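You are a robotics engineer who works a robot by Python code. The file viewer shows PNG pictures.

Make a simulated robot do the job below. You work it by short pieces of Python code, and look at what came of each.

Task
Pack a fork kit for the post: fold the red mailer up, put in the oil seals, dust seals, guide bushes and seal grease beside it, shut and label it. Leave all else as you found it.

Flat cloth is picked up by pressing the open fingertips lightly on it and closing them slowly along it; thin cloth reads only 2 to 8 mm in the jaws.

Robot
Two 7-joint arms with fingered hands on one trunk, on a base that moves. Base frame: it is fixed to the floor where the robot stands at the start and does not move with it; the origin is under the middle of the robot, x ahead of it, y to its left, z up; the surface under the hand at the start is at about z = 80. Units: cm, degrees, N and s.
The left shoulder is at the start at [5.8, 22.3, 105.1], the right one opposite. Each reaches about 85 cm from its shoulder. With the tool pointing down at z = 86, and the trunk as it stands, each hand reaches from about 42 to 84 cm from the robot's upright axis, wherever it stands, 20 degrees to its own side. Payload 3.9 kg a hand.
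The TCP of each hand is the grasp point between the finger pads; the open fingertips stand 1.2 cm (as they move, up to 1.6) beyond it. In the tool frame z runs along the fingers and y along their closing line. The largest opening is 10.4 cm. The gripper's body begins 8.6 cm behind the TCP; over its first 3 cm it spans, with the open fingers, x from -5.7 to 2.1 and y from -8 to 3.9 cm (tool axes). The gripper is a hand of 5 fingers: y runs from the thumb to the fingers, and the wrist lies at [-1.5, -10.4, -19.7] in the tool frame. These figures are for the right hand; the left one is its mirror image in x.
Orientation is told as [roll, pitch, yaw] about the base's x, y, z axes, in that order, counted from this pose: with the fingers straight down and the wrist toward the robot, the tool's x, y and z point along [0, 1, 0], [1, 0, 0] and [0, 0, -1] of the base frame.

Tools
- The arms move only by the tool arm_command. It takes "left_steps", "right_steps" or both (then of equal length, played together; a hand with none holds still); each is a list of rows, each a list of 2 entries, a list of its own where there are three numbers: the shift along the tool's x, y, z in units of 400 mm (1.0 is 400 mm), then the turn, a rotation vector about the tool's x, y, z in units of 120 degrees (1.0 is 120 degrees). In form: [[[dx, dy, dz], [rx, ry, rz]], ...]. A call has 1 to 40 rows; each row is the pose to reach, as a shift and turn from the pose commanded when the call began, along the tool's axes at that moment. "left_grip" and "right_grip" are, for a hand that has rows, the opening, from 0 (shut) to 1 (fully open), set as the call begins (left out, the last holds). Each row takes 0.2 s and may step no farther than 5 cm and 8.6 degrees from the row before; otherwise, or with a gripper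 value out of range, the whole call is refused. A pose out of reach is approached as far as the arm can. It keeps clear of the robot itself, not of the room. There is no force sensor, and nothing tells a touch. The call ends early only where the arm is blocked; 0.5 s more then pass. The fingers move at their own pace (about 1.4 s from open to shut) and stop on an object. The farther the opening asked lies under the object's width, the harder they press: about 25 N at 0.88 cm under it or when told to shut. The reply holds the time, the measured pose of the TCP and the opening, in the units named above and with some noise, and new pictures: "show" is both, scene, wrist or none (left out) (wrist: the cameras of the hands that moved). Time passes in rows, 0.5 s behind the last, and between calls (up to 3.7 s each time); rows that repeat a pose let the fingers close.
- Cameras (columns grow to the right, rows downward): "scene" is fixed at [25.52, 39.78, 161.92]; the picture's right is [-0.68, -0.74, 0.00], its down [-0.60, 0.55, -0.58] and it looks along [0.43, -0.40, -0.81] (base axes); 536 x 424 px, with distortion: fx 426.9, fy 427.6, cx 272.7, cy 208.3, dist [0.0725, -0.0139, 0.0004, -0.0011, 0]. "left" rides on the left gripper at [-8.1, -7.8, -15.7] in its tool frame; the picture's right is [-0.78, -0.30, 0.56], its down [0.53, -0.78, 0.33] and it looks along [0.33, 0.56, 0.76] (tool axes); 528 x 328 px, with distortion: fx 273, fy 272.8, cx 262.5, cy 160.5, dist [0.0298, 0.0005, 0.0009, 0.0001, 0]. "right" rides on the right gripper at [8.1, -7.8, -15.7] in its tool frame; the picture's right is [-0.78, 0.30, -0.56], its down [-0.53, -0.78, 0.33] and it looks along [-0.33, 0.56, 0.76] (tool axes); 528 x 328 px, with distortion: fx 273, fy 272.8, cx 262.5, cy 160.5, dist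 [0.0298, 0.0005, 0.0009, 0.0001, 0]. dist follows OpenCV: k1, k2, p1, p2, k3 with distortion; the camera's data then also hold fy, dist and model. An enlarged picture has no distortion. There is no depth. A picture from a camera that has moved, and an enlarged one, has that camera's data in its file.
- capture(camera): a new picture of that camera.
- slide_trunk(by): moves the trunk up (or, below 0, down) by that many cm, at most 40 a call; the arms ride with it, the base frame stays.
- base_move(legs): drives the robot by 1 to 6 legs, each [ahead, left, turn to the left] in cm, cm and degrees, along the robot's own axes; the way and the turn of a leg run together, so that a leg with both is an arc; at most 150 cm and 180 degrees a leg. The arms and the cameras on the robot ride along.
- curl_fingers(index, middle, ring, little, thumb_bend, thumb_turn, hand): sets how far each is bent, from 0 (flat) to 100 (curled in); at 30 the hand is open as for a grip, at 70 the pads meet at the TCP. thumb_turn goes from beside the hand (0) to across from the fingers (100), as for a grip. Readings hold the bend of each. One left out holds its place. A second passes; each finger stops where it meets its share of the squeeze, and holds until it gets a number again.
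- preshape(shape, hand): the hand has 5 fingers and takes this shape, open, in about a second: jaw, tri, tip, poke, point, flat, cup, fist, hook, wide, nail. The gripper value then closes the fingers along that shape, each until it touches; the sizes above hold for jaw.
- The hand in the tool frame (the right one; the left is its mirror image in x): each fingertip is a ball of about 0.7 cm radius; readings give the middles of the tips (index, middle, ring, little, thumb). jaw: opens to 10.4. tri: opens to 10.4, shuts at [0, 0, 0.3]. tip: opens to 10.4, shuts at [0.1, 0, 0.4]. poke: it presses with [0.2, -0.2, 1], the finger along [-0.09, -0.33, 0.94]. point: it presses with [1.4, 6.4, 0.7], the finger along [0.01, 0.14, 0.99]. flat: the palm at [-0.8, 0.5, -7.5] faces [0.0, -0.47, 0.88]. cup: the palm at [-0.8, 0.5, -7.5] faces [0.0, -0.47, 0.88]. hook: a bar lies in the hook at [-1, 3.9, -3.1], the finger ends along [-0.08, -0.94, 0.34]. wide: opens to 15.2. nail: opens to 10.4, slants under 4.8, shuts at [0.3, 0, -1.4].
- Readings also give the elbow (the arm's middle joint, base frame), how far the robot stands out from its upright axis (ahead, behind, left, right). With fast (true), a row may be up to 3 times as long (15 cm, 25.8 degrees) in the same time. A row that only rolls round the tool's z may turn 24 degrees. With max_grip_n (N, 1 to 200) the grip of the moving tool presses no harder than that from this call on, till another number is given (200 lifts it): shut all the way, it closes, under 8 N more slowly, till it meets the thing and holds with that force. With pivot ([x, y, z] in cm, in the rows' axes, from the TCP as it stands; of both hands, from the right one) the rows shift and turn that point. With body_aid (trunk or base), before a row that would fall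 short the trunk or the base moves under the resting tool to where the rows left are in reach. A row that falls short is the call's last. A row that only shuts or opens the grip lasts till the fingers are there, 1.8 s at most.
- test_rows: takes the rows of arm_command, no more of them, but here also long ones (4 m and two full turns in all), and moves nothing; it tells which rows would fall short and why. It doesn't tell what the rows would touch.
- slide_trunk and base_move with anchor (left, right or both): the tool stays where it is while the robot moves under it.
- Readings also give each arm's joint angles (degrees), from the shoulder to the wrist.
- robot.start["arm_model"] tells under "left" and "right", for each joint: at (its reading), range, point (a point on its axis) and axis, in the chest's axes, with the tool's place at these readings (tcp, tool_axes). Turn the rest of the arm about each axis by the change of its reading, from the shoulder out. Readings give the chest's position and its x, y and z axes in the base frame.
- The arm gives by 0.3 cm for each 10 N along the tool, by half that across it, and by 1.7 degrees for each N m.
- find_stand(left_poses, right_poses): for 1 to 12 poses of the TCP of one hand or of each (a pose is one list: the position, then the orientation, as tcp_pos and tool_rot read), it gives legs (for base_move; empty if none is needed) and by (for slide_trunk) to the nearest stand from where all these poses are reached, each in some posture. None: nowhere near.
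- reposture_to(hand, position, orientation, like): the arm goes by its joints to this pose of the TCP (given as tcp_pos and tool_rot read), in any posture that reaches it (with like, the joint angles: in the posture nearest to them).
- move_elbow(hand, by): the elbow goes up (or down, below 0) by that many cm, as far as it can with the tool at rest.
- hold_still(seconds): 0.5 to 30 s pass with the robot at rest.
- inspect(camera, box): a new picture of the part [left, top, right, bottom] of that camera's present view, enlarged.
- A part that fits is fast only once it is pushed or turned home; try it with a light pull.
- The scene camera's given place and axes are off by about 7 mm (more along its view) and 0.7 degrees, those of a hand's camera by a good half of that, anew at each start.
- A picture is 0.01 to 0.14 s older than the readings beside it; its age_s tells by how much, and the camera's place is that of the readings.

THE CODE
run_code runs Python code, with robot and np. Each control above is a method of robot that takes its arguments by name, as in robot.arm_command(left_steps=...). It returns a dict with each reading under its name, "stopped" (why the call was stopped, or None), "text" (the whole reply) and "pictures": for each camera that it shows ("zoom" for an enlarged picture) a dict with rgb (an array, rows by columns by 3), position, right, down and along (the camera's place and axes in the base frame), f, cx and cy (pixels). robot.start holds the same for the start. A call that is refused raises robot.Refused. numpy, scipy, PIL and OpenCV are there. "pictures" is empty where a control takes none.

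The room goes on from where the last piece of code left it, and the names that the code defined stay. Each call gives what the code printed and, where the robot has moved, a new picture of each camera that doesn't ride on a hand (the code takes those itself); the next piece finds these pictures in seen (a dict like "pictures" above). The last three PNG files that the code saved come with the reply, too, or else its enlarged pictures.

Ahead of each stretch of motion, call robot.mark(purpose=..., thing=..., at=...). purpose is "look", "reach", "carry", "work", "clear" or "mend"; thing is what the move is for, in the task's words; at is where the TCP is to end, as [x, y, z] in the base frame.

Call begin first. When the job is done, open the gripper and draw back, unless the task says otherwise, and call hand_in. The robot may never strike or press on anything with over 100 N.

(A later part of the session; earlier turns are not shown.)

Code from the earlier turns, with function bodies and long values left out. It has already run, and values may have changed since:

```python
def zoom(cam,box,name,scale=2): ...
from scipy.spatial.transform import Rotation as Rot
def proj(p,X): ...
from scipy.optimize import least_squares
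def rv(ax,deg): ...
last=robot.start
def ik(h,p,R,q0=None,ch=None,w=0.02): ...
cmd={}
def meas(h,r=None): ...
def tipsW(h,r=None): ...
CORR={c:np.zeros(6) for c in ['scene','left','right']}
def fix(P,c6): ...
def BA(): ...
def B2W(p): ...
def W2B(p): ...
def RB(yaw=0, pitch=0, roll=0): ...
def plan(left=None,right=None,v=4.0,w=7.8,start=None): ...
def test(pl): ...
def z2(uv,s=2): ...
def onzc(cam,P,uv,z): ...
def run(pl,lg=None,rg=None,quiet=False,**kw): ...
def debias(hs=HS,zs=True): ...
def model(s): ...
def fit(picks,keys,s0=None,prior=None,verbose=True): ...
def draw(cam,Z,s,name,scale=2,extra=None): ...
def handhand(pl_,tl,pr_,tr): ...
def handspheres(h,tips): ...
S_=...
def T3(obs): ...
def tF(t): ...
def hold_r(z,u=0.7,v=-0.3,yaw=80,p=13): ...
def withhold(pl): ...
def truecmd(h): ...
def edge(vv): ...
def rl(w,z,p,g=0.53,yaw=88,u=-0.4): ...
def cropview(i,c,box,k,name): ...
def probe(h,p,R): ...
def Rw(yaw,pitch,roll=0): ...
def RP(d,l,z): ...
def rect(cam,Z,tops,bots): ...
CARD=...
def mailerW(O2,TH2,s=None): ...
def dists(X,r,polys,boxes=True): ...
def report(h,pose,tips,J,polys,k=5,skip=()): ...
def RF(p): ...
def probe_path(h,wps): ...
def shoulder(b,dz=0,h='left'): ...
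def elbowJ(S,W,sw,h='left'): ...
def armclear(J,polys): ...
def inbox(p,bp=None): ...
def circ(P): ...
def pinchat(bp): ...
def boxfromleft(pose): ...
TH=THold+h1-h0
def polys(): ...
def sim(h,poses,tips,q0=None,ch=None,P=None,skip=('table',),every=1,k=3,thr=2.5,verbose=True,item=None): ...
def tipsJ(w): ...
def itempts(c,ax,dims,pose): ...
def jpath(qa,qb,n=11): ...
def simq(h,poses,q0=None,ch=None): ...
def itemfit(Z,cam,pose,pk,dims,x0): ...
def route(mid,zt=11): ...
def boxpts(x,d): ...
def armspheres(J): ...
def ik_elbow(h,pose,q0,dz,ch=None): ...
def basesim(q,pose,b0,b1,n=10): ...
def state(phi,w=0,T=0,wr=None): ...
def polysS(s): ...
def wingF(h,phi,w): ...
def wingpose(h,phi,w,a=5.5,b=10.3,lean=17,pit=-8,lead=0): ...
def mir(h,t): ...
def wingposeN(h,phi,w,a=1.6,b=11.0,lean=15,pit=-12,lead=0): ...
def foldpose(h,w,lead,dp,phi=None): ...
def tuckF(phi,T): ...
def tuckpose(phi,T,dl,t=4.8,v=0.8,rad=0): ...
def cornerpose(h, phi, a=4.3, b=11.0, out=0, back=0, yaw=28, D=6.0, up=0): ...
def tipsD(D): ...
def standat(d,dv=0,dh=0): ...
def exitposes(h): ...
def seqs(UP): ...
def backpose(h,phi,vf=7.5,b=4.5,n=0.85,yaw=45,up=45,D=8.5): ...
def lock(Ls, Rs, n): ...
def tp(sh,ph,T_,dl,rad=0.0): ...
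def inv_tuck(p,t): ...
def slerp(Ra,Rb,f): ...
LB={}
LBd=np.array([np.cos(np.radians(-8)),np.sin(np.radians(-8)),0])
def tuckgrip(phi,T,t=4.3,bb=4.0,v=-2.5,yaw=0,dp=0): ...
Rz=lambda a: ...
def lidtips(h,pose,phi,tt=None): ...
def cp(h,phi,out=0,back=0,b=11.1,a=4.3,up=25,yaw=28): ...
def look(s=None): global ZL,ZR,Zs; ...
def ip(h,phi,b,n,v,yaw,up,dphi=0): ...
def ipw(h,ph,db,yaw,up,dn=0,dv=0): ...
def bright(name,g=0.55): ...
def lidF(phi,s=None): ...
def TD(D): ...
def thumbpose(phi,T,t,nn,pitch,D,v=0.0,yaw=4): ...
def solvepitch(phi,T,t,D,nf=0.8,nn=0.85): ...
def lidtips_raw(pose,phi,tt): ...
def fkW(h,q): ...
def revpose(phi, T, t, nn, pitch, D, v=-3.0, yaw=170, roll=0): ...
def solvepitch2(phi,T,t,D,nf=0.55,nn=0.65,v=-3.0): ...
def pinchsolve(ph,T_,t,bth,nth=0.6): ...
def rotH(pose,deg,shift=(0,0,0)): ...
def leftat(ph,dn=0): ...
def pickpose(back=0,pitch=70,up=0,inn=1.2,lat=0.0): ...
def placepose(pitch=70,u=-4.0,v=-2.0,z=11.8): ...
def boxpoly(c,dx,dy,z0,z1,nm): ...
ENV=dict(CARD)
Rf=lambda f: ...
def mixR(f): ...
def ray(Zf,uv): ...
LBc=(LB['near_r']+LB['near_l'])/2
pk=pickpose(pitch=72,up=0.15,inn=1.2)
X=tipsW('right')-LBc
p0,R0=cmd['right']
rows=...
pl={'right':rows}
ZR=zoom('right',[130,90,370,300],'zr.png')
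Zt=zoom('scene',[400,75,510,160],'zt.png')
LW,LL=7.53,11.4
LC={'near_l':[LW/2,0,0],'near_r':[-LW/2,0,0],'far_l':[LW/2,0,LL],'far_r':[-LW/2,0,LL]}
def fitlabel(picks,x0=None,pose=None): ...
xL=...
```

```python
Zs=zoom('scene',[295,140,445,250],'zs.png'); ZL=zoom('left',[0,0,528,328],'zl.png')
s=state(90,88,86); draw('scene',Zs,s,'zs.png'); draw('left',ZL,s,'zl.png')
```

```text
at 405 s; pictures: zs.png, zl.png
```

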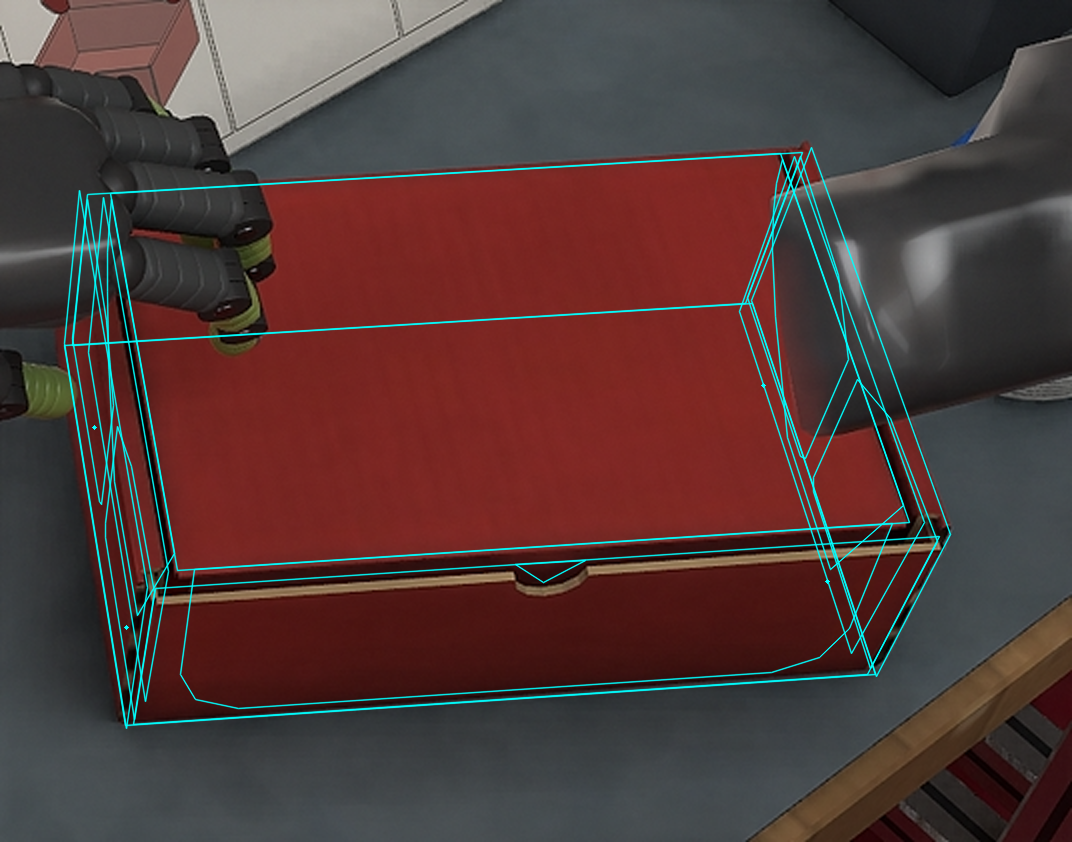

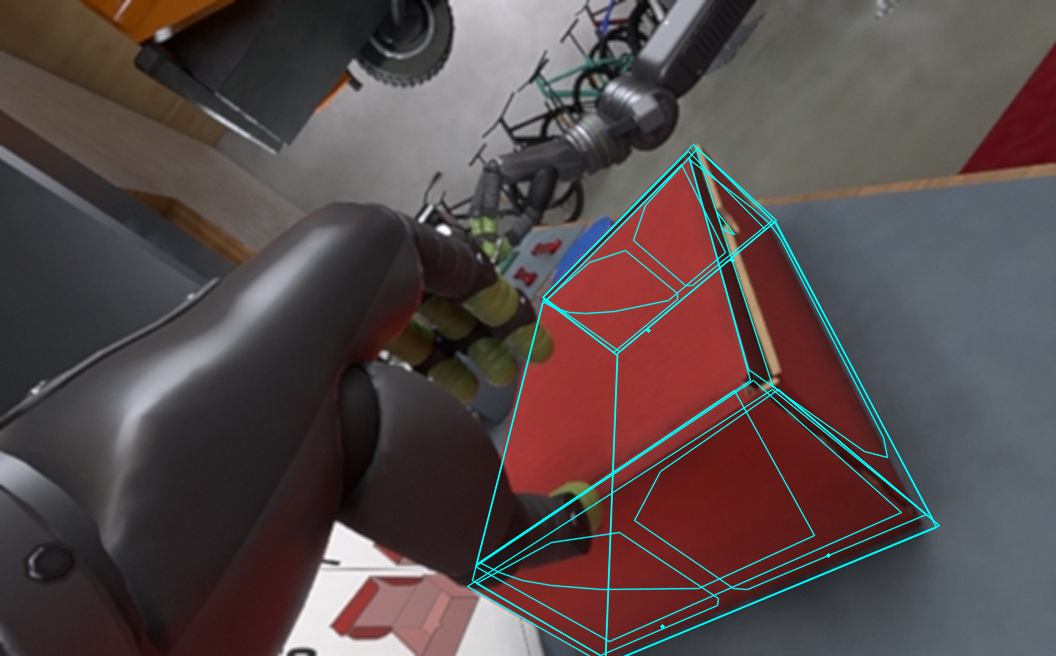

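```python
PK=[('scene',Zs,{('F',1):(124,722),('F',2):(157,600),('F',3):(940,545),('F',0):(872,671),('notch',1):(550,590),('L',2):(177,577),('L',3):(909,526),('L',0):(779,152)}),
    ('left',ZL,{('L',2):(753,384),('L',3):(691,158),('F',2):(783,378),('F',3):(700,149),('F',1):(926,526)})]
s=fit(PK,['du','dv','dz','yaw','L','B','F'],state(90,88,86),prior={'B':0.1,'F':0.02})
M=model(s); print([W2B(x).round(2).tolist() for x in M['L']]); print([W2B(x).round(2).tolist() for x in M['F']])
```

```text
{'du': 0.24, 'dv': -0.06, 'dz': -0.09, 'yaw': 0.07, 'L': 88.62, 'B': 91.6, 'F': 85.84} rms 0.104 max 0.31
[[7.72, -11.05, 7.75], [7.69, 10.95, 7.75], [-7.16, 10.93, 7.69], [-7.13, -11.07, 7.69]]
[[-7.42, -11.82, 0.03], [-7.45, 11.68, 0.03], [-8.01, 11.68, 7.73], [-7.98, -11.82, 7.73]]
at 405 s; pictures: none, as the robot has not moved
```

```python
S_.update(B=90.0,F=86.5,dz=0.0); ZLID=7.95; UF=5.8; VC=-2.05
def labelpose(x,alpha,dz=0,uf=UF,vc=VC,dyaw=0):
    Rl=RB(dyaw,90-alpha,0); Q=Rot.from_rotvec(np.radians(x[3:])).as_matrix(); R=Rl@Q.T
    return (B2W([uf,vc,ZLID+dz])-R@(x[:3]+Q@[0,0,LL]),R)
def labelpts(x):
    Q=Rot.from_rotvec(np.radians(x[3:])).as_matrix()
    return np.array([x[:3]+Q@[a,0,b] for a in np.linspace(-LW/2,LW/2,3) for b in np.linspace(0,LL,4)])
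AL=22
TS={'right':np.array(last['right_fingertips']),'left':tipsJ(0)}
P=dict(ENV); [P.pop(k) for k in ('label',)]; P.update(polysS(state(90,88,86)))
fin=labelpose(xL,AL); print(W2B(fin[0]),report('right',fin,TS['right'],None,P,6,skip=('dispenser','table')))
hov=labelpose(xL,AL,dz=1.8)
p0,R0=cmd['right']
wayR=[(p0+[-0.8,0.8,2.5],slerp(R0,hov[1],0.05)),(np.array([48.5,-38,96.0]),slerp(R0,hov[1],0.35)),(np.array([49.5,-24,96.0]),slerp(R0,hov[1],0.75)),hov]
plR=plan(right=wayR,v=3.0,w=5); print(len(plR['right']),test(plR)['text'][:200])
qh=sim('right',plR['right']+[fin],TS['right'],P=P,skip=('dispenser','table'),thr=2.5,item=labelpts(xL))
def pinpose(u,v,z,yaw=80,up=0,dphi=0):
    R=cornerpose('left',90+dphi,yaw=yaw,up=up)[1]; return (B2W([u,v,z])-R@TS['left'][0],R)
for yaw,up in ((70,10),(80,5),(88,0)):
    po=pinpose(UF-1.2,VC-0.5,ZLID+0.7,yaw,up); q,e,J=ik('left',*po); q,e,J=ik('left',*po,q)
    print(yaw,up,'e%.1f'%e,q.round(0),J[3].round(0),[W2B(po[0]+po[1]@t_).round(1).tolist() for t_ in TS['left']],handhand(po,TS['left'],fin,TS['right']),report('left',po,TS['left'],J,CARD,2,skip=('table','dispenser')))
```

```text
[-3.72 -2.19 11.89] {'m_F:thumb2': 1.6, 'm_L:thumb2': 1.6, 'm_T:thumb2': 1.6, 'm_wr:little3': 6.0, 'm_ir:little3': 6.1, 'm_eFr:little3': 6.7}
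every row is in reach
right fingertips at the last pose, as now bent (base frame): [[51.9, -15.1, 93.8], [50.9, -16.4, 93.8], [49.5, -17.6, 94.1], [47.7, -18.1, 94.7], [51.0, -15.4, 92.8]]
13 every row is in reach
right fingertips at the last pose, as now bent (base frame): [[51.9, -15.1, 93.8], [50.9, -16.4, 93.8], [49.5, -17.6, 94.1], [47.7, -18.1, 94.7], [51.0, -15.4, 92.8]]
0 [ 50.  -48.3  92.9] e0.0 [40, 53, -40, 89, 31, 24, 31] elb [  0. -34.  91.] {}
4 [ 48.5 -37.2  96. ] e0.0 [15, 33, -10, 122, 20, -11, 15] elb [  1. -24.  80.] {}
8 [ 49.4 -24.5  96. ] e0.0 [1, 1, -20, 138, -10, -27, 2] elb [ 7. -6. 75.] {}
12 [ 51.1 -15.3  93.7] e0.0 [-12, -11, -40, 133, -65, -23, 28] elb [ 7.  5. 77.] {}
13 [ 51.1 -15.3  91.9] e0.0 [-14, -11, -38, 131, -71, -19, 35] elb [ 6.  5. 77.] {'m_F:thumb2': 1.6, 'm_L:thumb2': 1.6, 'm_T:thumb2': 1.6, 'ITEM:m_L': -0.0}
70 10 e0.0 [ 75.  40. -67. 102.  96. -47. -37.] [70. 24. 98.] [[4.6, -2.6, 8.7], [6.3, -2.4, 8.9], [7.8, -2.3, 9.6], [9.0, -2.0, 11.0], [5.2, -1.1, 8.3]] ('palm', 'middle2', 4.6) {'tub:middle2': 11.3, 'board:wrist': 12.0}
80 5 e0.0 [ 82.  35. -71.  96.  97. -58. -32.] [ 70.  20. 101.] [[4.6, -2.6, 8.7], [6.3, -2.5, 8.8], [7.9, -2.5, 9.3], [9.2, -2.5, 10.7], [5.2, -1.0, 8.5]] ('palm', 'middle2', 5.0) {'tub:middle1': 10.7, 'board:wrist': 12.5}
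88 0 e0.0 [ 87.  30. -74.  90.  99. -66. -29.] [ 70.  17. 103.] [[4.6, -2.6, 8.7], [6.3, -2.6, 8.7], [7.9, -2.6, 9.1], [9.4, -2.8, 10.3], [5.2, -1.0, 8.7]] ('palm', 'middle2', 5.6) {'tub:middle1': 10.0, 'board:little3': 12.5}
at 405 s; pictures: scene
```

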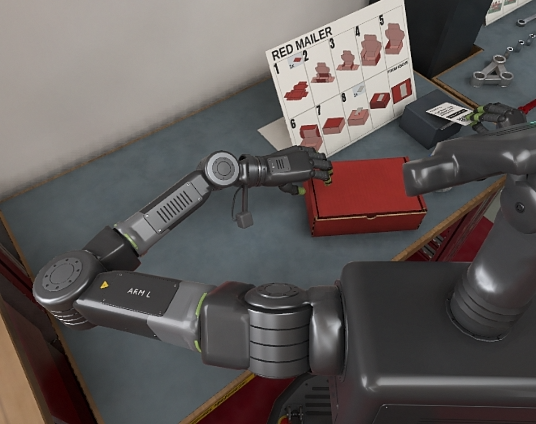

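```python
hovL=pinpose(UF-1.2,2.0,13.8,85,0)
n=len(plR['right'])
plH=plan(right=wayR,left=[(B2W([0.5,8.5,14.0]),slerp(cmd['left'][1],hovL[1],0.45)),hovL],v=3.0,w=5); print(len(plH['right']),test(plH)['text'][:22])
Pl=dict(CARD); Pl.update(polysS(state(90,88,86)))
q=sim('left',plH['left'],lambda i: tipsJ(max(0,4.5-1.5*(i+1))),P=Pl,skip=('dispenser','table'),thr=2.0)
print(min(handhand(a,TS['left'],b,TS['right'])[2] for a,b in zip(plH['left'],plH['right'])))
C,rr,nm=handspheres('left',TS['left'])
print(min((np.linalg.norm((C@a[1].T+a[0])[:,None]-(labelpts(xL)@b[1].T+b[0])[None],axis=2)-rr[:,None]).min() for a,b in zip(plH['left'],plH['right'])))
```

```text
every row is in reach
left fingertips at the last pose, as now bent (base frame): [[59.0, -18.9, 94.1], [60.3, -20.0, 94.1], [61.6, -21.0, 94.6], [62.8, -22.0, 95.8], [63.1, -14.6, 93.7]]
right fingertips at the last pose, as now bent (base frame): [[51.9, -15.1, 93.8], [50.9, -16.4, 93.8], [49.5, -17.6, 94.1], [47.7, -18.1, 94.7], [51.0, -15.4, 92.8]]
13 every row is in reach

0 [61.  -5.7 91.9] e0.0 [54, 71, -50, 121, 125, -37, -64] elb [ 66.  42. 100.] {'m_sl:thumb3': 1.5, 'm_il:thumb3': 1.8}
4 [61.  -8.7 93.9] e0.0 [70, 61, -56, 116, 112, -51, -43] elb [ 69.  35. 101.] {}
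8 [ 61.  -12.9  94.1] e0.0 [81, 48, -62, 105, 106, -63, -34] elb [ 71.  28. 102.] {}
12 [ 61.2 -16.9  94.1] e0.0 [88, 36, -67, 93, 104, -72, -32] elb [ 71.  21. 104.] {}
5.8
2.4188448194286165
at 405 s; pictures: scene
```

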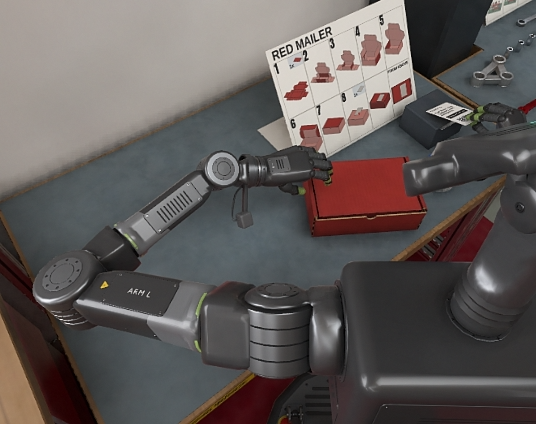

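```python
hov=labelpose(xL,AL,dz=3.0); hovL=pinpose(UF-1.2,3.0,14.3,85,0)
wayR=[(p0+[-0.8,0.8,2.8],slerp(R0,hov[1],0.05)),(np.array([48.5,-38,96.5]),slerp(R0,hov[1],0.35)),(np.array([49.5,-24,97.0]),slerp(R0,hov[1],0.75)),hov]
plH=plan(right=wayR,left=[(B2W([0.5,9,14.2]),slerp(cmd['left'][1],hovL[1],0.45)),hovL],v=2.8,w=5)
t=test(plH)['text']
if t.startswith('every row'):
    robot.mark(purpose='carry',thing='address label',at=[float(x) for x in hov[0]])
    r=run(plH,lg=0.0)
    print(last['right_elbow'])
    Zs=zoom('scene',[295,125,445,245],'zs.png'); ZL=zoom('left',[0,0,528,328],'zl.png'); ZR=zoom('right',[130,90,370,300],'zr.png'); bright('zr.png',0.7)
```

```text
every row is in reach
left fingertips at the last pose, as now bent (base frame): [[59.6, -18.1, 94.6], [60.9, -19.2, 94.6], [62.2, -20.2, 95.0], [63.4, -21.3, 96.3], [63.7, -13.8, 94.2]]
right fingertips at the last pose, as now bent (base frame): [[51.9, -15.1, 94.9], [50.9, -16.4, 95.0], [49.5, -17.6, 95.3], [47.7, -18.1, 95.9], [51.0, -15.4, 94.0]]
left [ 61.8  -16.07  94.88] [   0.    -5.3 -127.8] err [0.02 0.03 0.24] open 0.03 q [ 87.  38. -65.  94. 104. -73. -32.]
right [ 51.07 -15.12  94.69] [-14.3 -66.5 -23. ] err [-0.03  0.21 -0.2 ] open 0.03 q [ 16.  12. -61. 135. -68. -60.  49.]
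[9.23, -15.07, 76.05]
at 410 s; pictures: scene, zs.png, zl.png, zr.png
```

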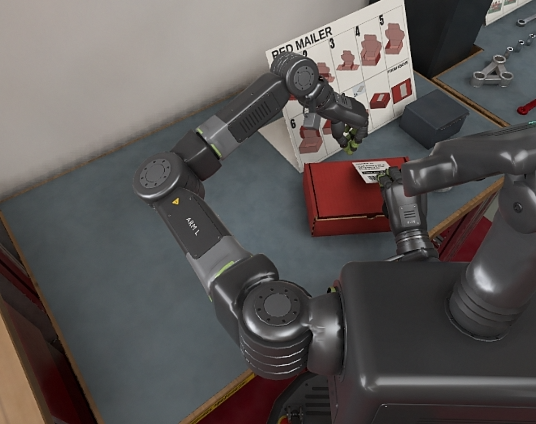

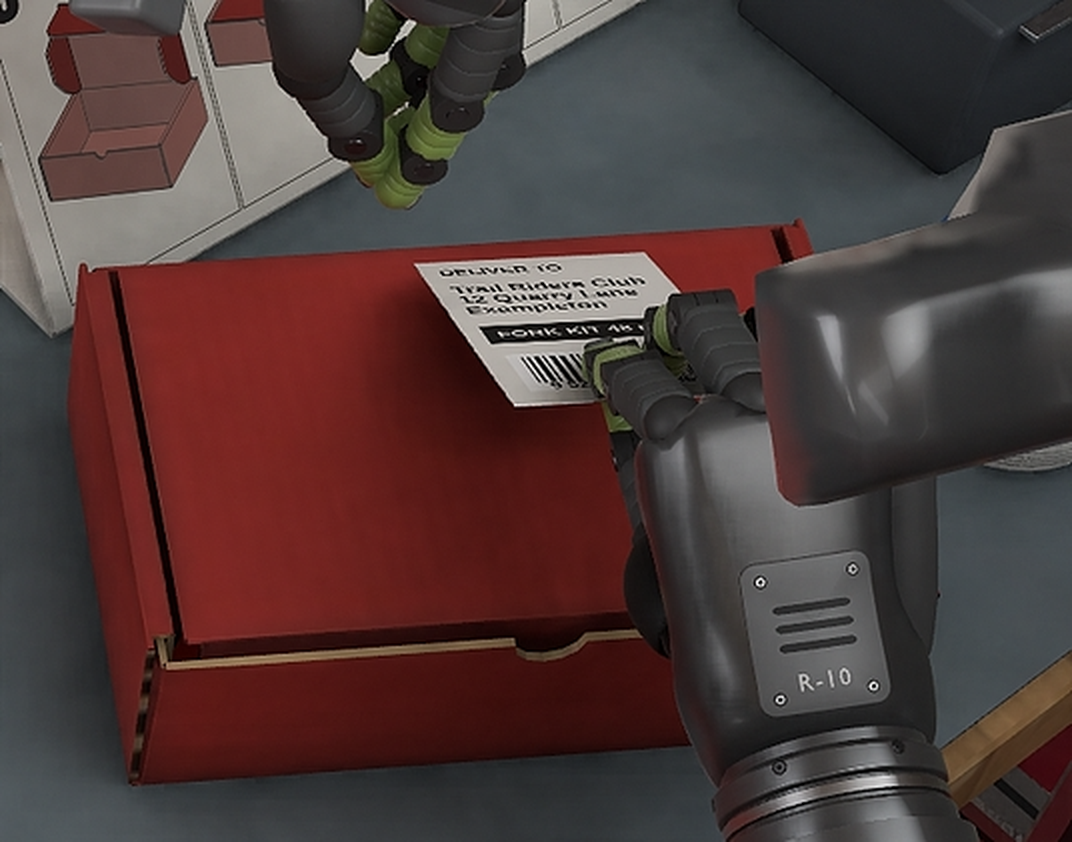

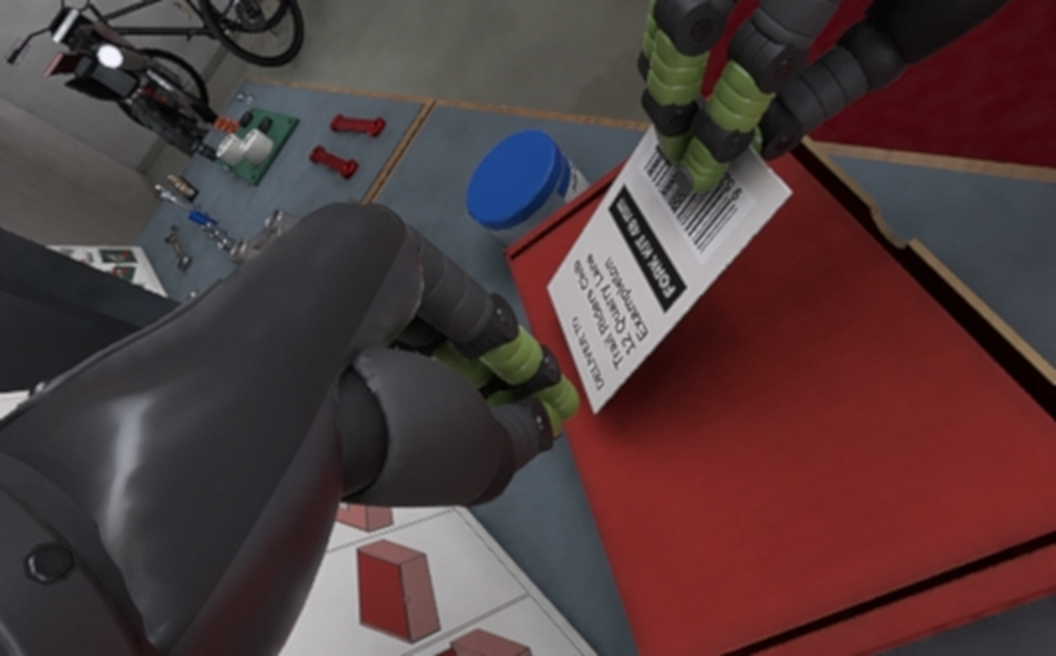

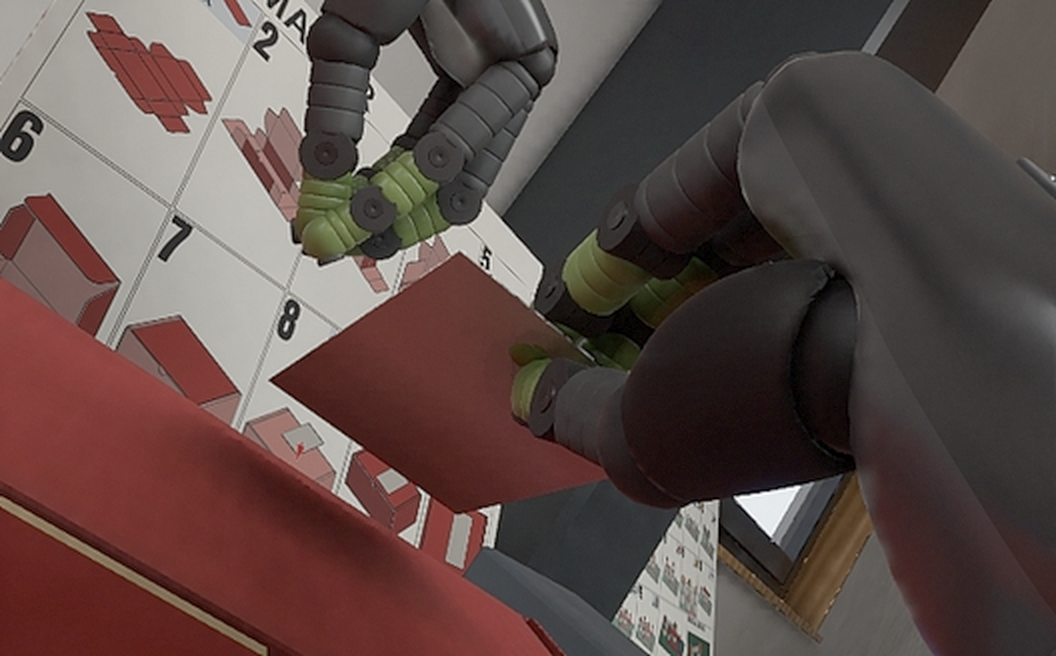

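```python
xL=fitlabel([('scene',Zs,{'far_l':(415,263),'far_r':(645,252),'near_l':(515,406)}),('left',ZL,{'far_l':(595,414),'far_r':(547,289),'near_l':(792,193)}),('right',ZR,{'near_l':(460,252),'far_l':(271,380),'far_r':(456,513)})],xL)
s=state(90,88,86); Q=Rot.from_rotvec(np.radians(xL[3:])).as_matrix(); p,R=meas('right')
ex=np.array([p+R@(xL[:3]+Q@np.array(v)) for v in LC.values()])
draw('scene',Zs,s,'zs.png',extra=ex); draw('left',ZL,s,'zl.png',extra=ex); draw('right',ZR,s,'zr.png',extra=ex)
print(last['left_fingertips'],[W2B(t_).round(2).tolist() for t_ in tipsW('left')])
for k,uv in (('L2',(186,641)),('L1',(120,271)),('L0',(772,227))): print(k,W2B(onzc('scene',Zs,z2(uv),87.95)).round(2))
```

```text
label in tool [-0.07  0.01 -0.97  3.8   1.71  7.05] rms 0.093
   near_l [ 52.63 -11.64  95.17] [-4.77  1.66 15.17]
   near_r [ 48.04 -17.6   94.98] [-4.75 -5.86 14.98]
   far_l [ 60.79 -17.74  90.07] [ 5.42  1.83 10.07]
   far_r [ 56.2  -23.71  89.88] [ 5.45 -5.7   9.88]
[[-0.66, 0.46, 0.42], [1.14, 0.46, 0.33], [2.65, 0.4, 0.03], [4.23, 0.61, -1.26], [0.03, 0.2, 0.15]] [[4.54, 3.27, 14.5], [6.34, 3.28, 14.59], [7.85, 3.37, 14.89], [9.43, 3.27, 16.19], [5.23, 3.56, 14.75]]
L2 [-7.39 11.05  7.95]
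L1 [ 7.55 11.06  7.95]
L0 [  7.78 -10.98   7.95]
at 410 s; pictures: zs.png, zl.png, zr.png
```

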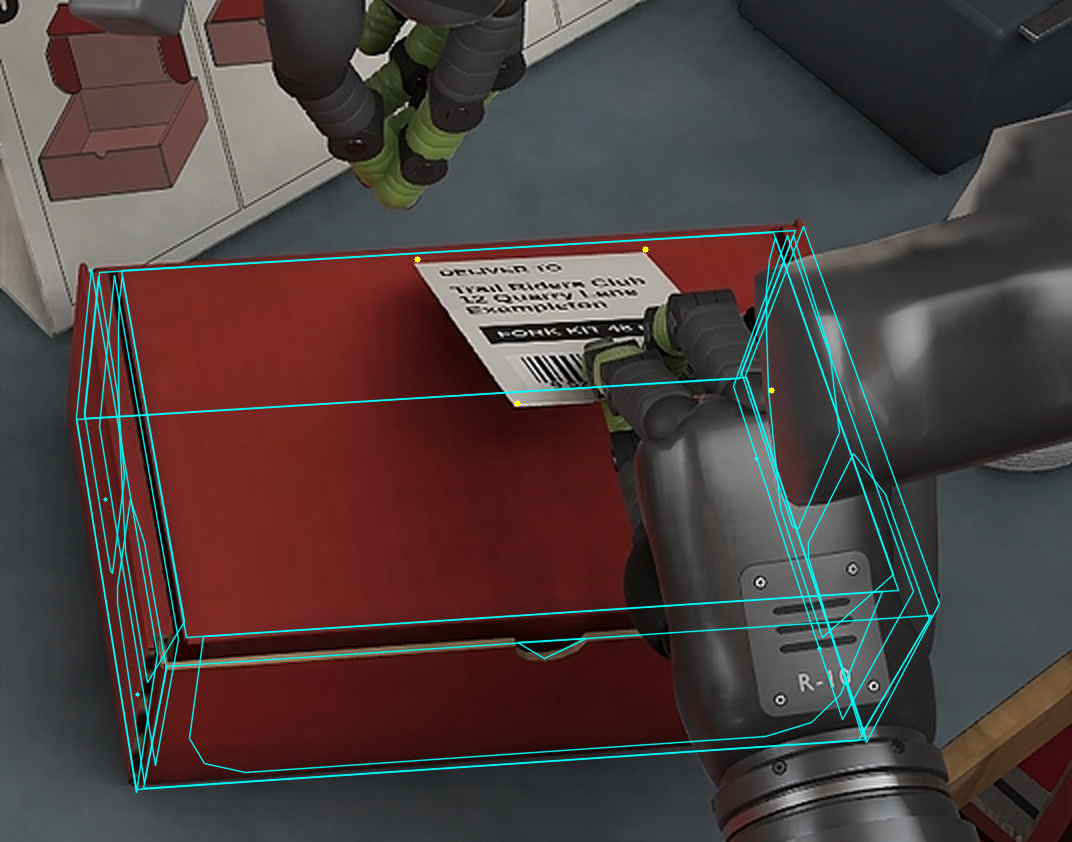

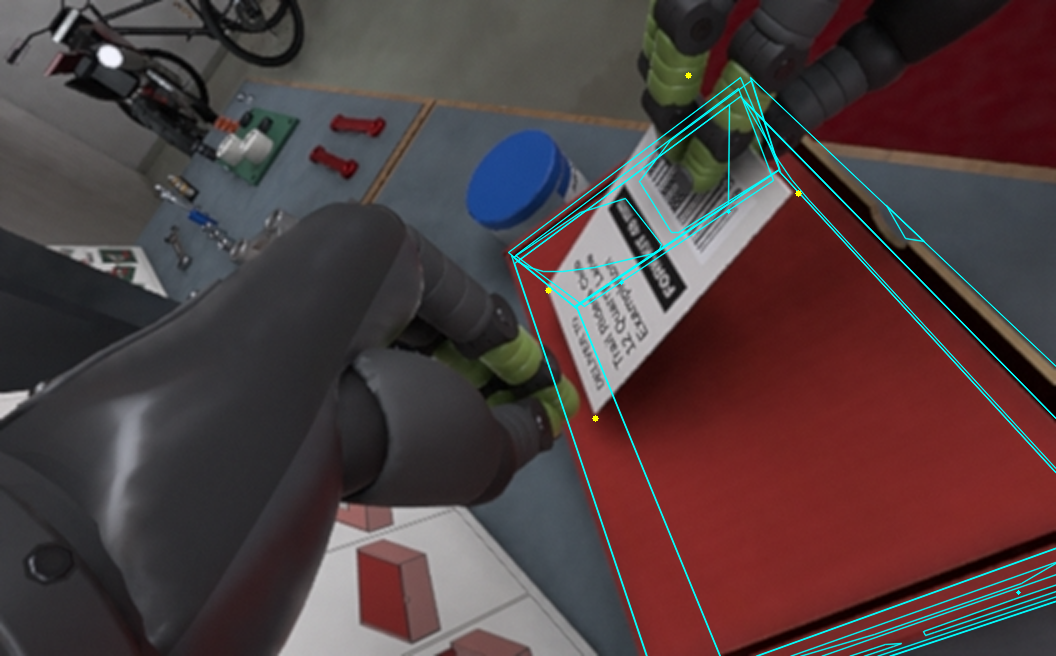

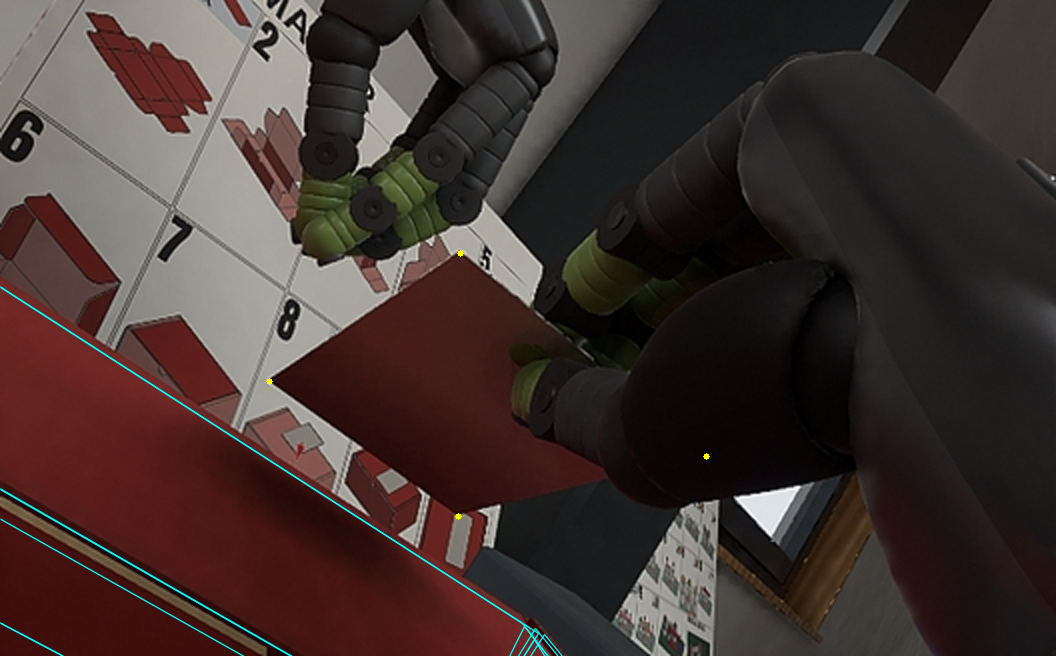

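```python
debias()
TS['left']=np.array(last['left_fingertips']); TS['right']=np.array(last['right_fingertips'])
AL=23.5
fin=labelpose(xL,AL,dz=-0.1,uf=5.85,vc=-2.05); mid=labelpose(xL,24.5,dz=0.7,uf=5.8,vc=-2.05)
print(W2B(fin[0]),report('right',fin,TS['right'],None,P,4,skip=('dispenser','table')))
Rr=plan(right=[mid,fin],v=0.7,w=2)['right']
pin=pinpose(4.25,-2.3,9.2,85,0)
Lr=plan(left=[pinpose(4.3,-0.3,12.3,85,0),pinpose(4.25,-2.2,10.4,85,0),pin],v=1.1,w=3)['left']
print(len(Rr),len(Lr))
while len(Rr)<len(Lr): Rr.append(Rr[-1])
pl={'left':Lr,'right':Rr}
C,rr,nm=handspheres('left',TS['left'])
print([round(float((np.linalg.norm((C@a[1].T+a[0])[:,None]-(labelpts(xL)@b[1].T+b[0])[None],axis=2)-rr[:,None]).min()),1) for a,b in zip(Lr,Rr)], handhand(pin,TS['left'],fin,TS['right']))
if test(pl)['text'].startswith('every row'):
    robot.mark(purpose='carry',thing='address label',at=[float(x) for x in fin[0]])
    r=run(pl)
    Zs=zoom('scene',[295,125,445,245],'zs.png'); ZL=zoom('left',[200,20,480,260],'zl.png'); ZR=zoom('right',[130,90,370,300],'zr.png'); bright('zr.png',0.7)
    print([W2B(t_).round(2).tolist() for t_ in tipsW('left')])
```

```text
debias left [ 0.01 -0.14  0.16]
debias right [ 0.03  0.18 -0.22]
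[-3.7  -2.01 12.06] {'m_F:thumb2': 1.5, 'm_L:thumb2': 1.6, 'm_T:thumb2': 1.6, 'bench:cam': 6.2}
4 8
[3.1, 3.1, 3.3, 3.1, 2.2, 1.5, 1.2, 0.8] ('palm', 'middle2', 5.5)
every row is in reach
left fingertips at the last pose, as now bent (base frame): [[57.4, -20.3, 89.2], [58.8, -21.4, 89.3], [60.1, -22.2, 89.6], [61.3, -23.3, 90.8], [58.2, -20.5, 89.5]]
right fingertips at the last pose, as now bent (base frame): [[52.0, -15.1, 92.3], [50.9, -16.5, 92.5], [49.6, -17.5, 92.6], [47.8, -18.1, 93.3], [51.1, -15.4, 91.4]]
left [ 58.32 -20.25  89.85] [   0.    -5.3 -127.8] err [0.16 0.05 0.27] open 0.03 q [ 84.  31. -69.  92.  98. -66. -29.]
right [ 51.03 -15.08  92.32] [-20.3 -68.9 -17.6] err [-0.2   0.12  0.26] open 0.03 q [ 15.  16. -62. 130. -77. -58.  59.]
[[4.34, -2.16, 9.47], [6.14, -2.16, 9.56], [7.65, -2.07, 9.86], [9.23, -2.16, 11.16], [5.14, -1.82, 9.7]]
at 413 s; pictures: scene, zs.png, zl.png, zr.png
```

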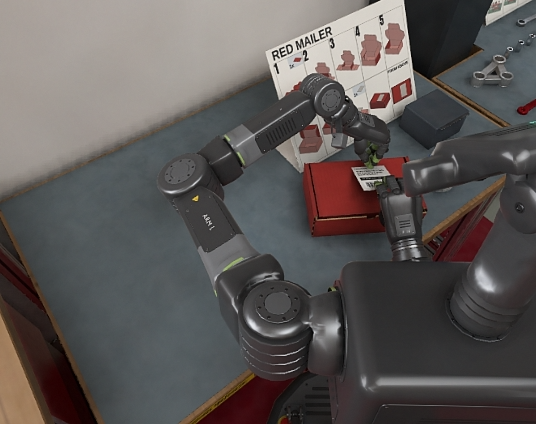

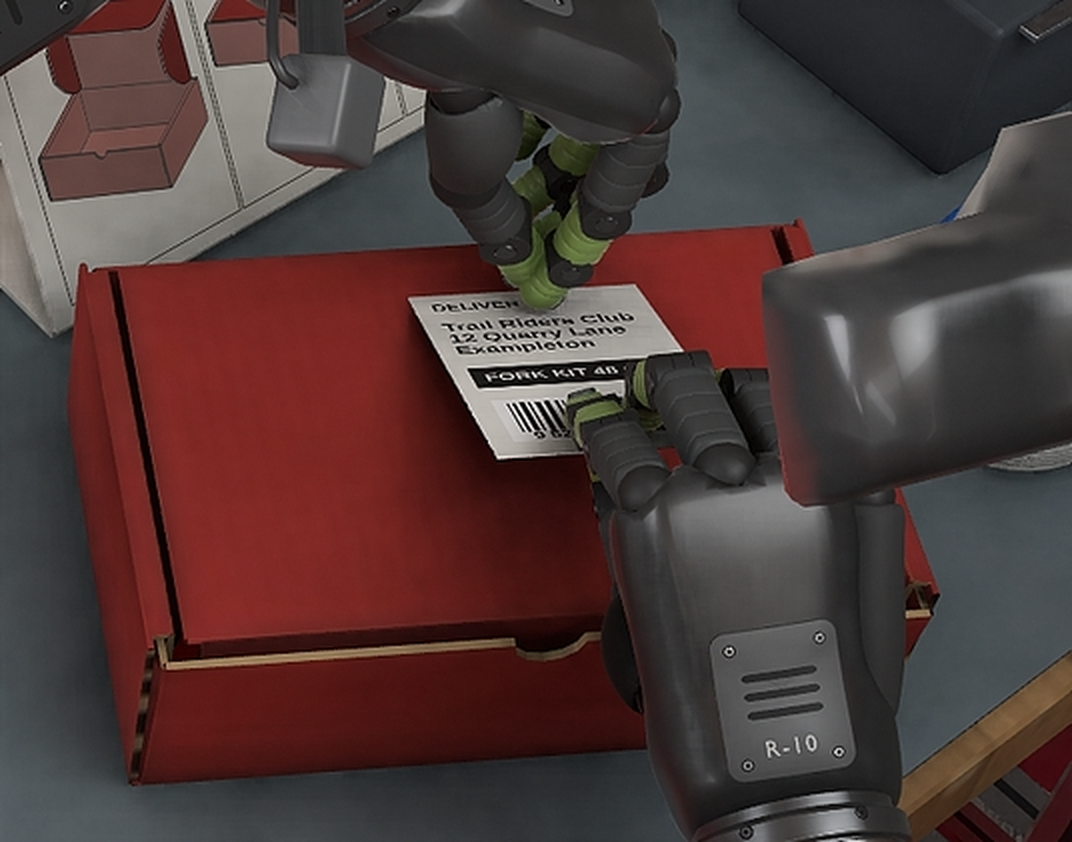

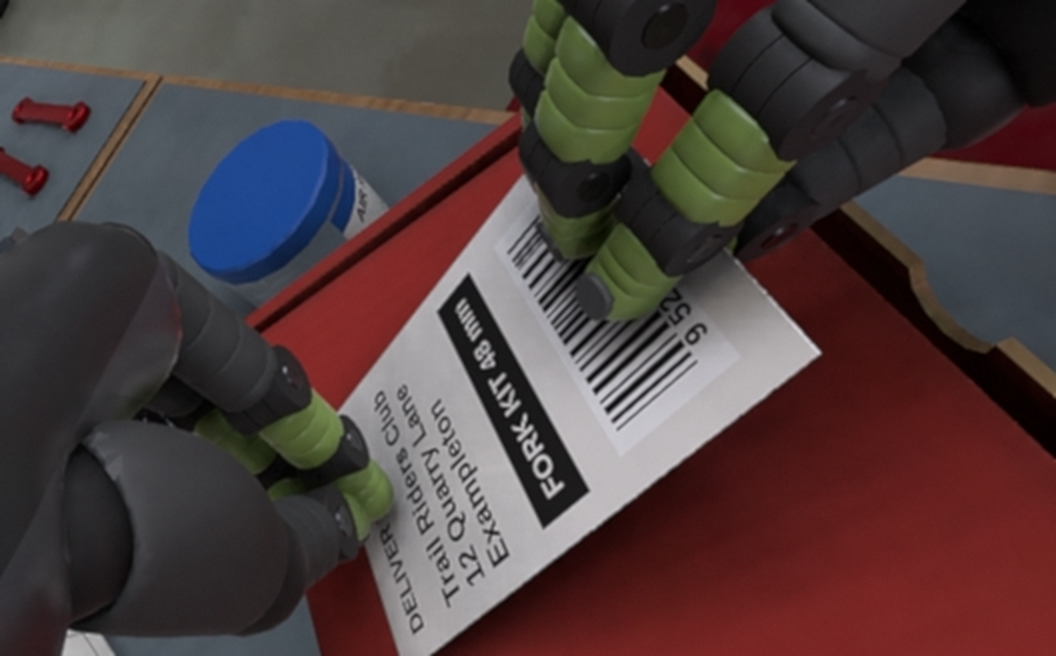

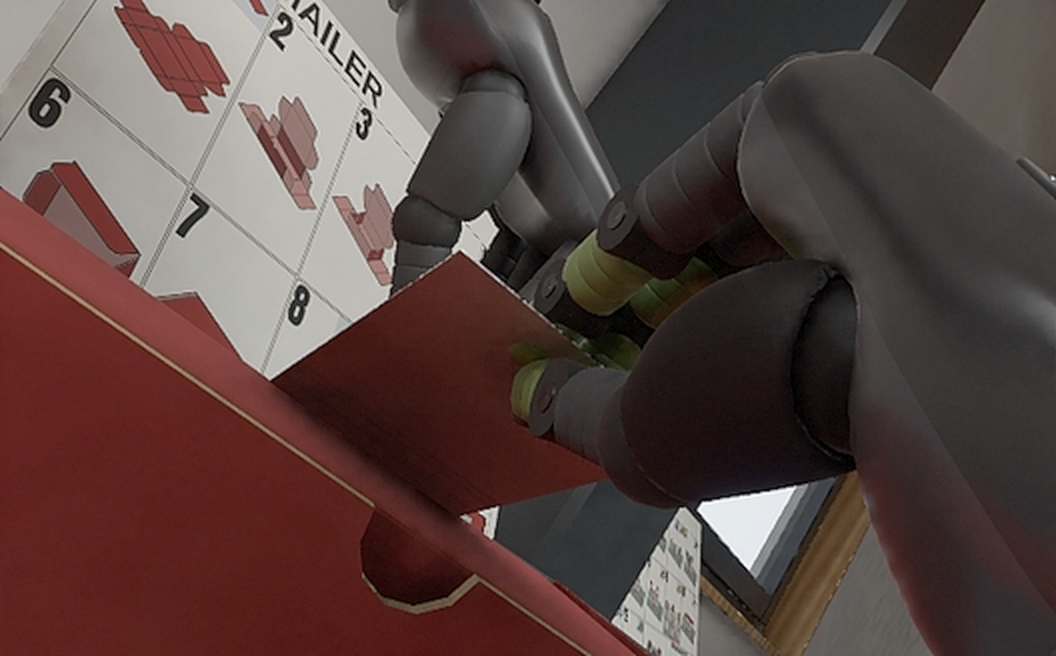

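```python
for k,uv in (('far_l',(408,297)),('far_r',(635,284))): print(k,W2B(onzc('scene',Zs,z2(uv),88.05)).round(2))
U=rv([0,0,1],TH)@np.array([1.,0,0]); V=rv([0,0,1],TH)@np.array([0,1.,0]); Zv=np.array([0,0,1.])
pR,RR=cmd['right']; pL,RL=cmd['left']
Rr=[(pR-0.1*Zv,RR),(pR-0.1*Zv-0.2*U,RR),(pR-0.1*Zv-1.1*U,RR),(pR-2.3*U,RR),(pR+0.1*Zv-3.5*U,RR),(pR+0.3*Zv-4.3*U-0.3*V,RR)]
Lr=[(pL-d*Zv,RL) for d in (0.4,0.6,0.7,0.85,1.05,1.2)]
pl={'left':Lr,'right':Rr}
print([report('right',p_,TD(3.1),None,P,2,skip=('dispenser','table')) for p_ in Rr[::2]])
if test(pl)['text'].startswith('every row'):
    robot.mark(purpose='work',thing='address label: lay it flat and press it on',at=[float(x) for x in Lr[-1][0]])
    r=run(pl,rg=0.15)
    Zs=zoom('scene',[295,125,445,245],'zs.png'); ZL=zoom('left',[200,20,480,300],'zl.png'); ZR=zoom('right',[60,90,370,320],'zr.png'); bright('zr.png',0.7)
    print([W2B(t_).round(2).tolist() for t_ in tipsW('left')])
```

```text
far_l [5.59 1.8  8.05]
far_r [ 5.56 -5.77  8.05]
[{'m_F:thumb2': 0.6, 'm_L:thumb2': 0.6}, {'m_F:thumb2': 0.6, 'm_L:thumb2': 0.6}, {'m_F:thumb3': 1.4, 'm_L:thumb3': 1.7}]
every row is in reach
left fingertips at the last pose, as now bent (base frame): [[57.4, -20.3, 88.0], [58.8, -21.4, 88.1], [60.1, -22.2, 88.4], [61.3, -23.3, 89.6], [58.3, -20.6, 88.3]]
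right fingertips at the last pose, as now bent (base frame): [[48.4, -12.7, 92.6], [47.3, -14.1, 92.8], [46.0, -15.1, 92.9], [44.2, -15.7, 93.6], [47.6, -13.0, 91.7]]
left [ 58.22 -20.33  89.04] [   0.    -5.7 -127.6] err [ 0.06 -0.03  0.66] open 0.03 q [ 82.  31. -69.  92.  97. -65. -30.]
right [ 47.51 -12.73  92.64] [-20.3 -68.7 -17.5] err [-0.14  0.07  0.28] open 1.42 q [ 10.  17. -66. 135. -83. -59.  58.]
[[4.36, -2.23, 8.65], [6.11, -2.28, 8.76], [7.62, -2.19, 9.05], [9.2, -2.26, 10.35], [5.11, -1.95, 8.89]]
at 415 s; pictures: scene, zs.png, zl.png, zr.png
```

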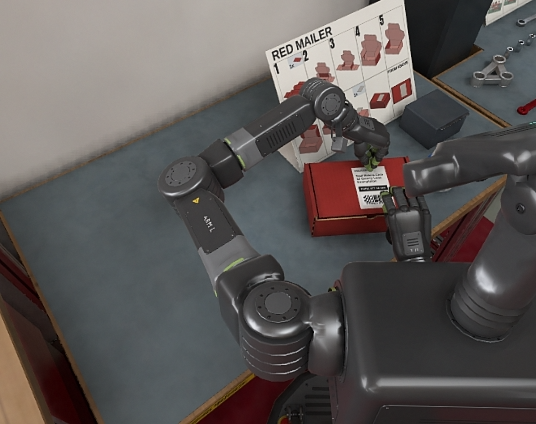

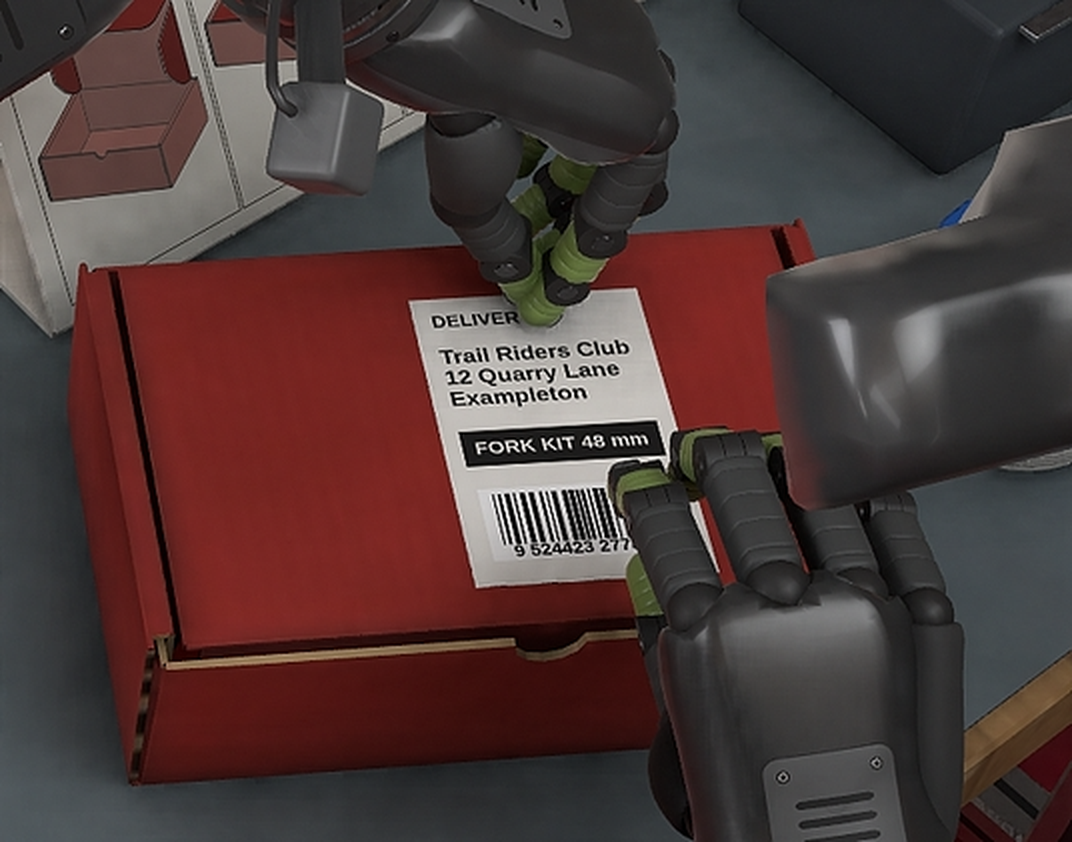

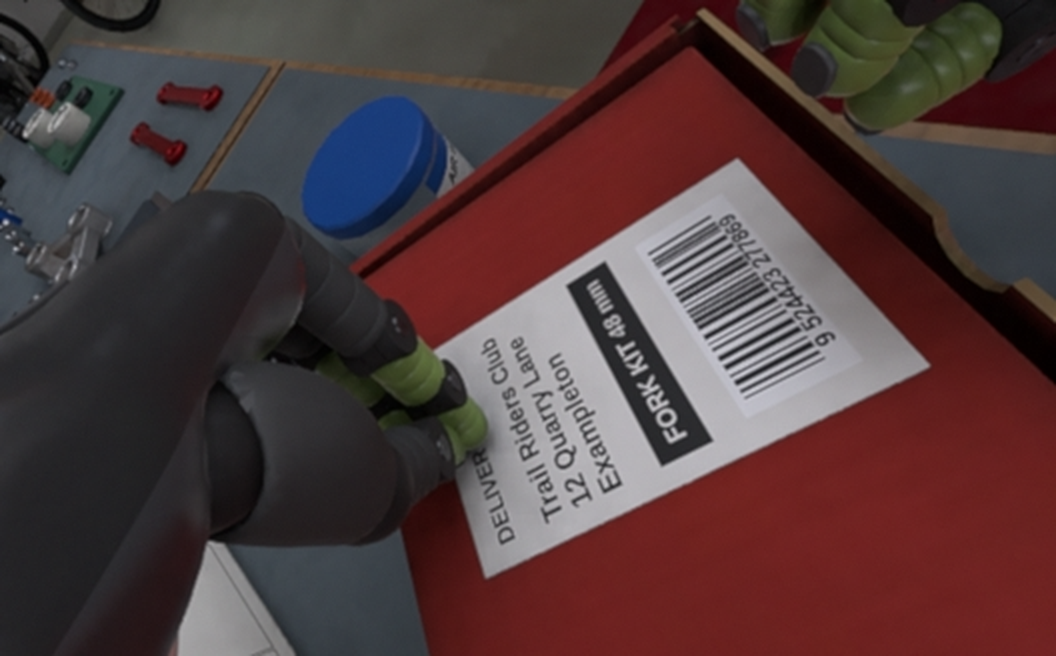

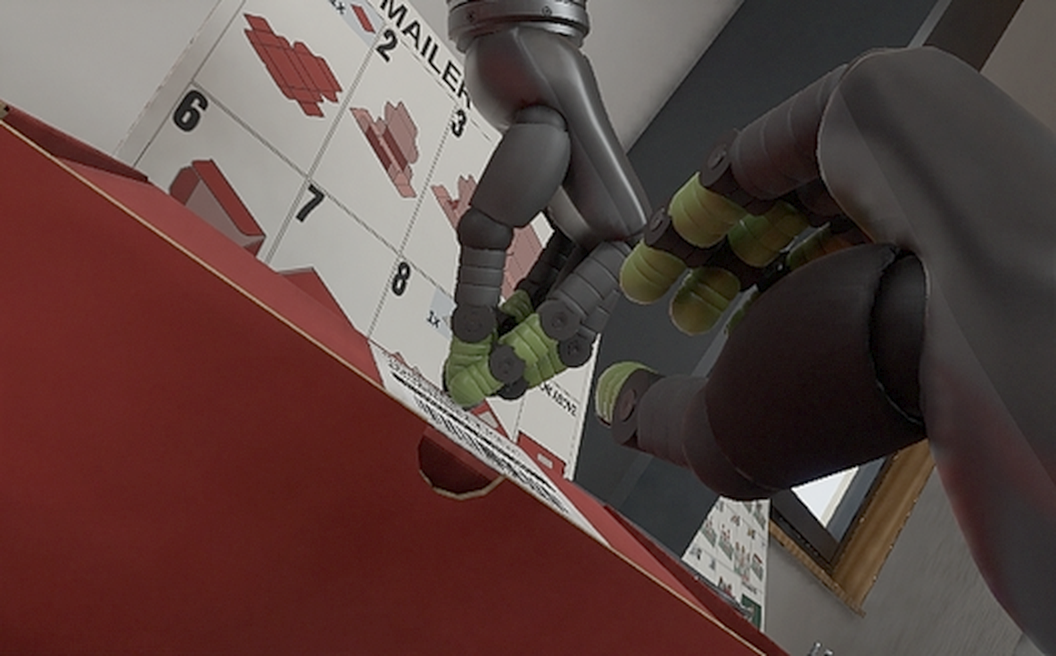

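```python
def labcorners(Zs,pk,z=87.97):
    for k,uv in pk.items(): print(k,W2B(onzc('scene',Zs,z2(uv),z)).round(2))
labcorners(Zs,{'far_l':(409,301),'far_r':(638,288),'near_l':(476,588)})
print('T3 far_l',W2B(T3([('scene',Zs,z2((409,301))),('left',ZL,z2((486,578)))])).round(2),'near_l',W2B(T3([('scene',Zs,z2((476,588))),('left',ZL,z2((930,366)))])).round(2))
pR,RR=cmd['right']; pL,RL=cmd['left']
restR=(B2W([-8,-22,21]),Rz(14)@RR@rv([1,0,0],12))
wayR=[(pR+2.5*Zv-3*V,slerp(RR,restR[1],0.15)),restR]
Rr=plan(right=wayR,v=2.6,w=5)['right']; print(len(Rr),test({'right':Rr})['text'][:22],restR[0])
q=sim('right',Rr,TD(3.1),P=P,skip=('dispenser','table'),thr=2.5)
print(W2B(pL+RL@TS['left'][0]))
```

```text
far_l [5.48 1.78 7.97]
far_r [ 5.45 -5.86  7.97]
near_l [-6.15  1.93  7.97]
T3 far_l [5.37 1.71 8.16] near_l [-5.72  1.63  7.39]
right hand would fall short: row 3, 4, 5, 6, 7, 8, 9 (row 3: joint 4 at its end (1 is at the shoulder); short by 2.8 cm and 2.0 degrees; the last pose is in reach with the trunk moved by 10.0 cm; with body_aid the robot looks for a place from which the rows are in reach)
right fingertips at the last pose, as now bent (base frame): [[36.8, -28.3, 102.1], [36.2, -29.8, 102.3], [35.3, -31.1, 102.8], [33.9, -32.1, 103.8], [34.9, -28.4, 99.6]]
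9 right hand would fall  [ 35.59 -28.37 101.  ]
0 [ 47.  -13.6  93.3] e0.0 [10, 18, -65, 138, -79, -59, 55] elb [  5. -15.  76.] {}
2 [ 44.3 -17.1  96.2] e2.0 [14, 26, -60, 144, -69, -60, 54] elb [  3. -19.  78.] {}
3 [ 42.7 -19.1  97.5] e4.2 [17, 32, -59, 144, -67, -59, 61] elb [  2. -23.  80.] {}
4 [ 41.1 -21.3  98.7] e6.1 [19, 43, -55, 144, -64, -55, 72] elb [ -1. -27.  84.] {}
5 [ 39.4 -23.5  99.7] e7.2 [20, 59, -48, 144, -61, -48, 89] elb [ -6. -31.  91.] {}
6 [ 37.6 -25.8 100.5] e7.1 [17, 78, -37, 144, -59, -39, 109] elb [-11. -32. 100.] {}
7 [ 36.3 -27.5 100.9] e6.4 [1, 93, -21, 144, -62, -40, 127] elb [-12. -33. 109.] {}
8 [ 35.6 -28.4 101. ] e5.9 [1, 103, -23, 144, -66, -45, 138] elb [-11. -32. 115.] {}
[ 4.25 -2.3   8.  ]
at 415 s; pictures: scene
```

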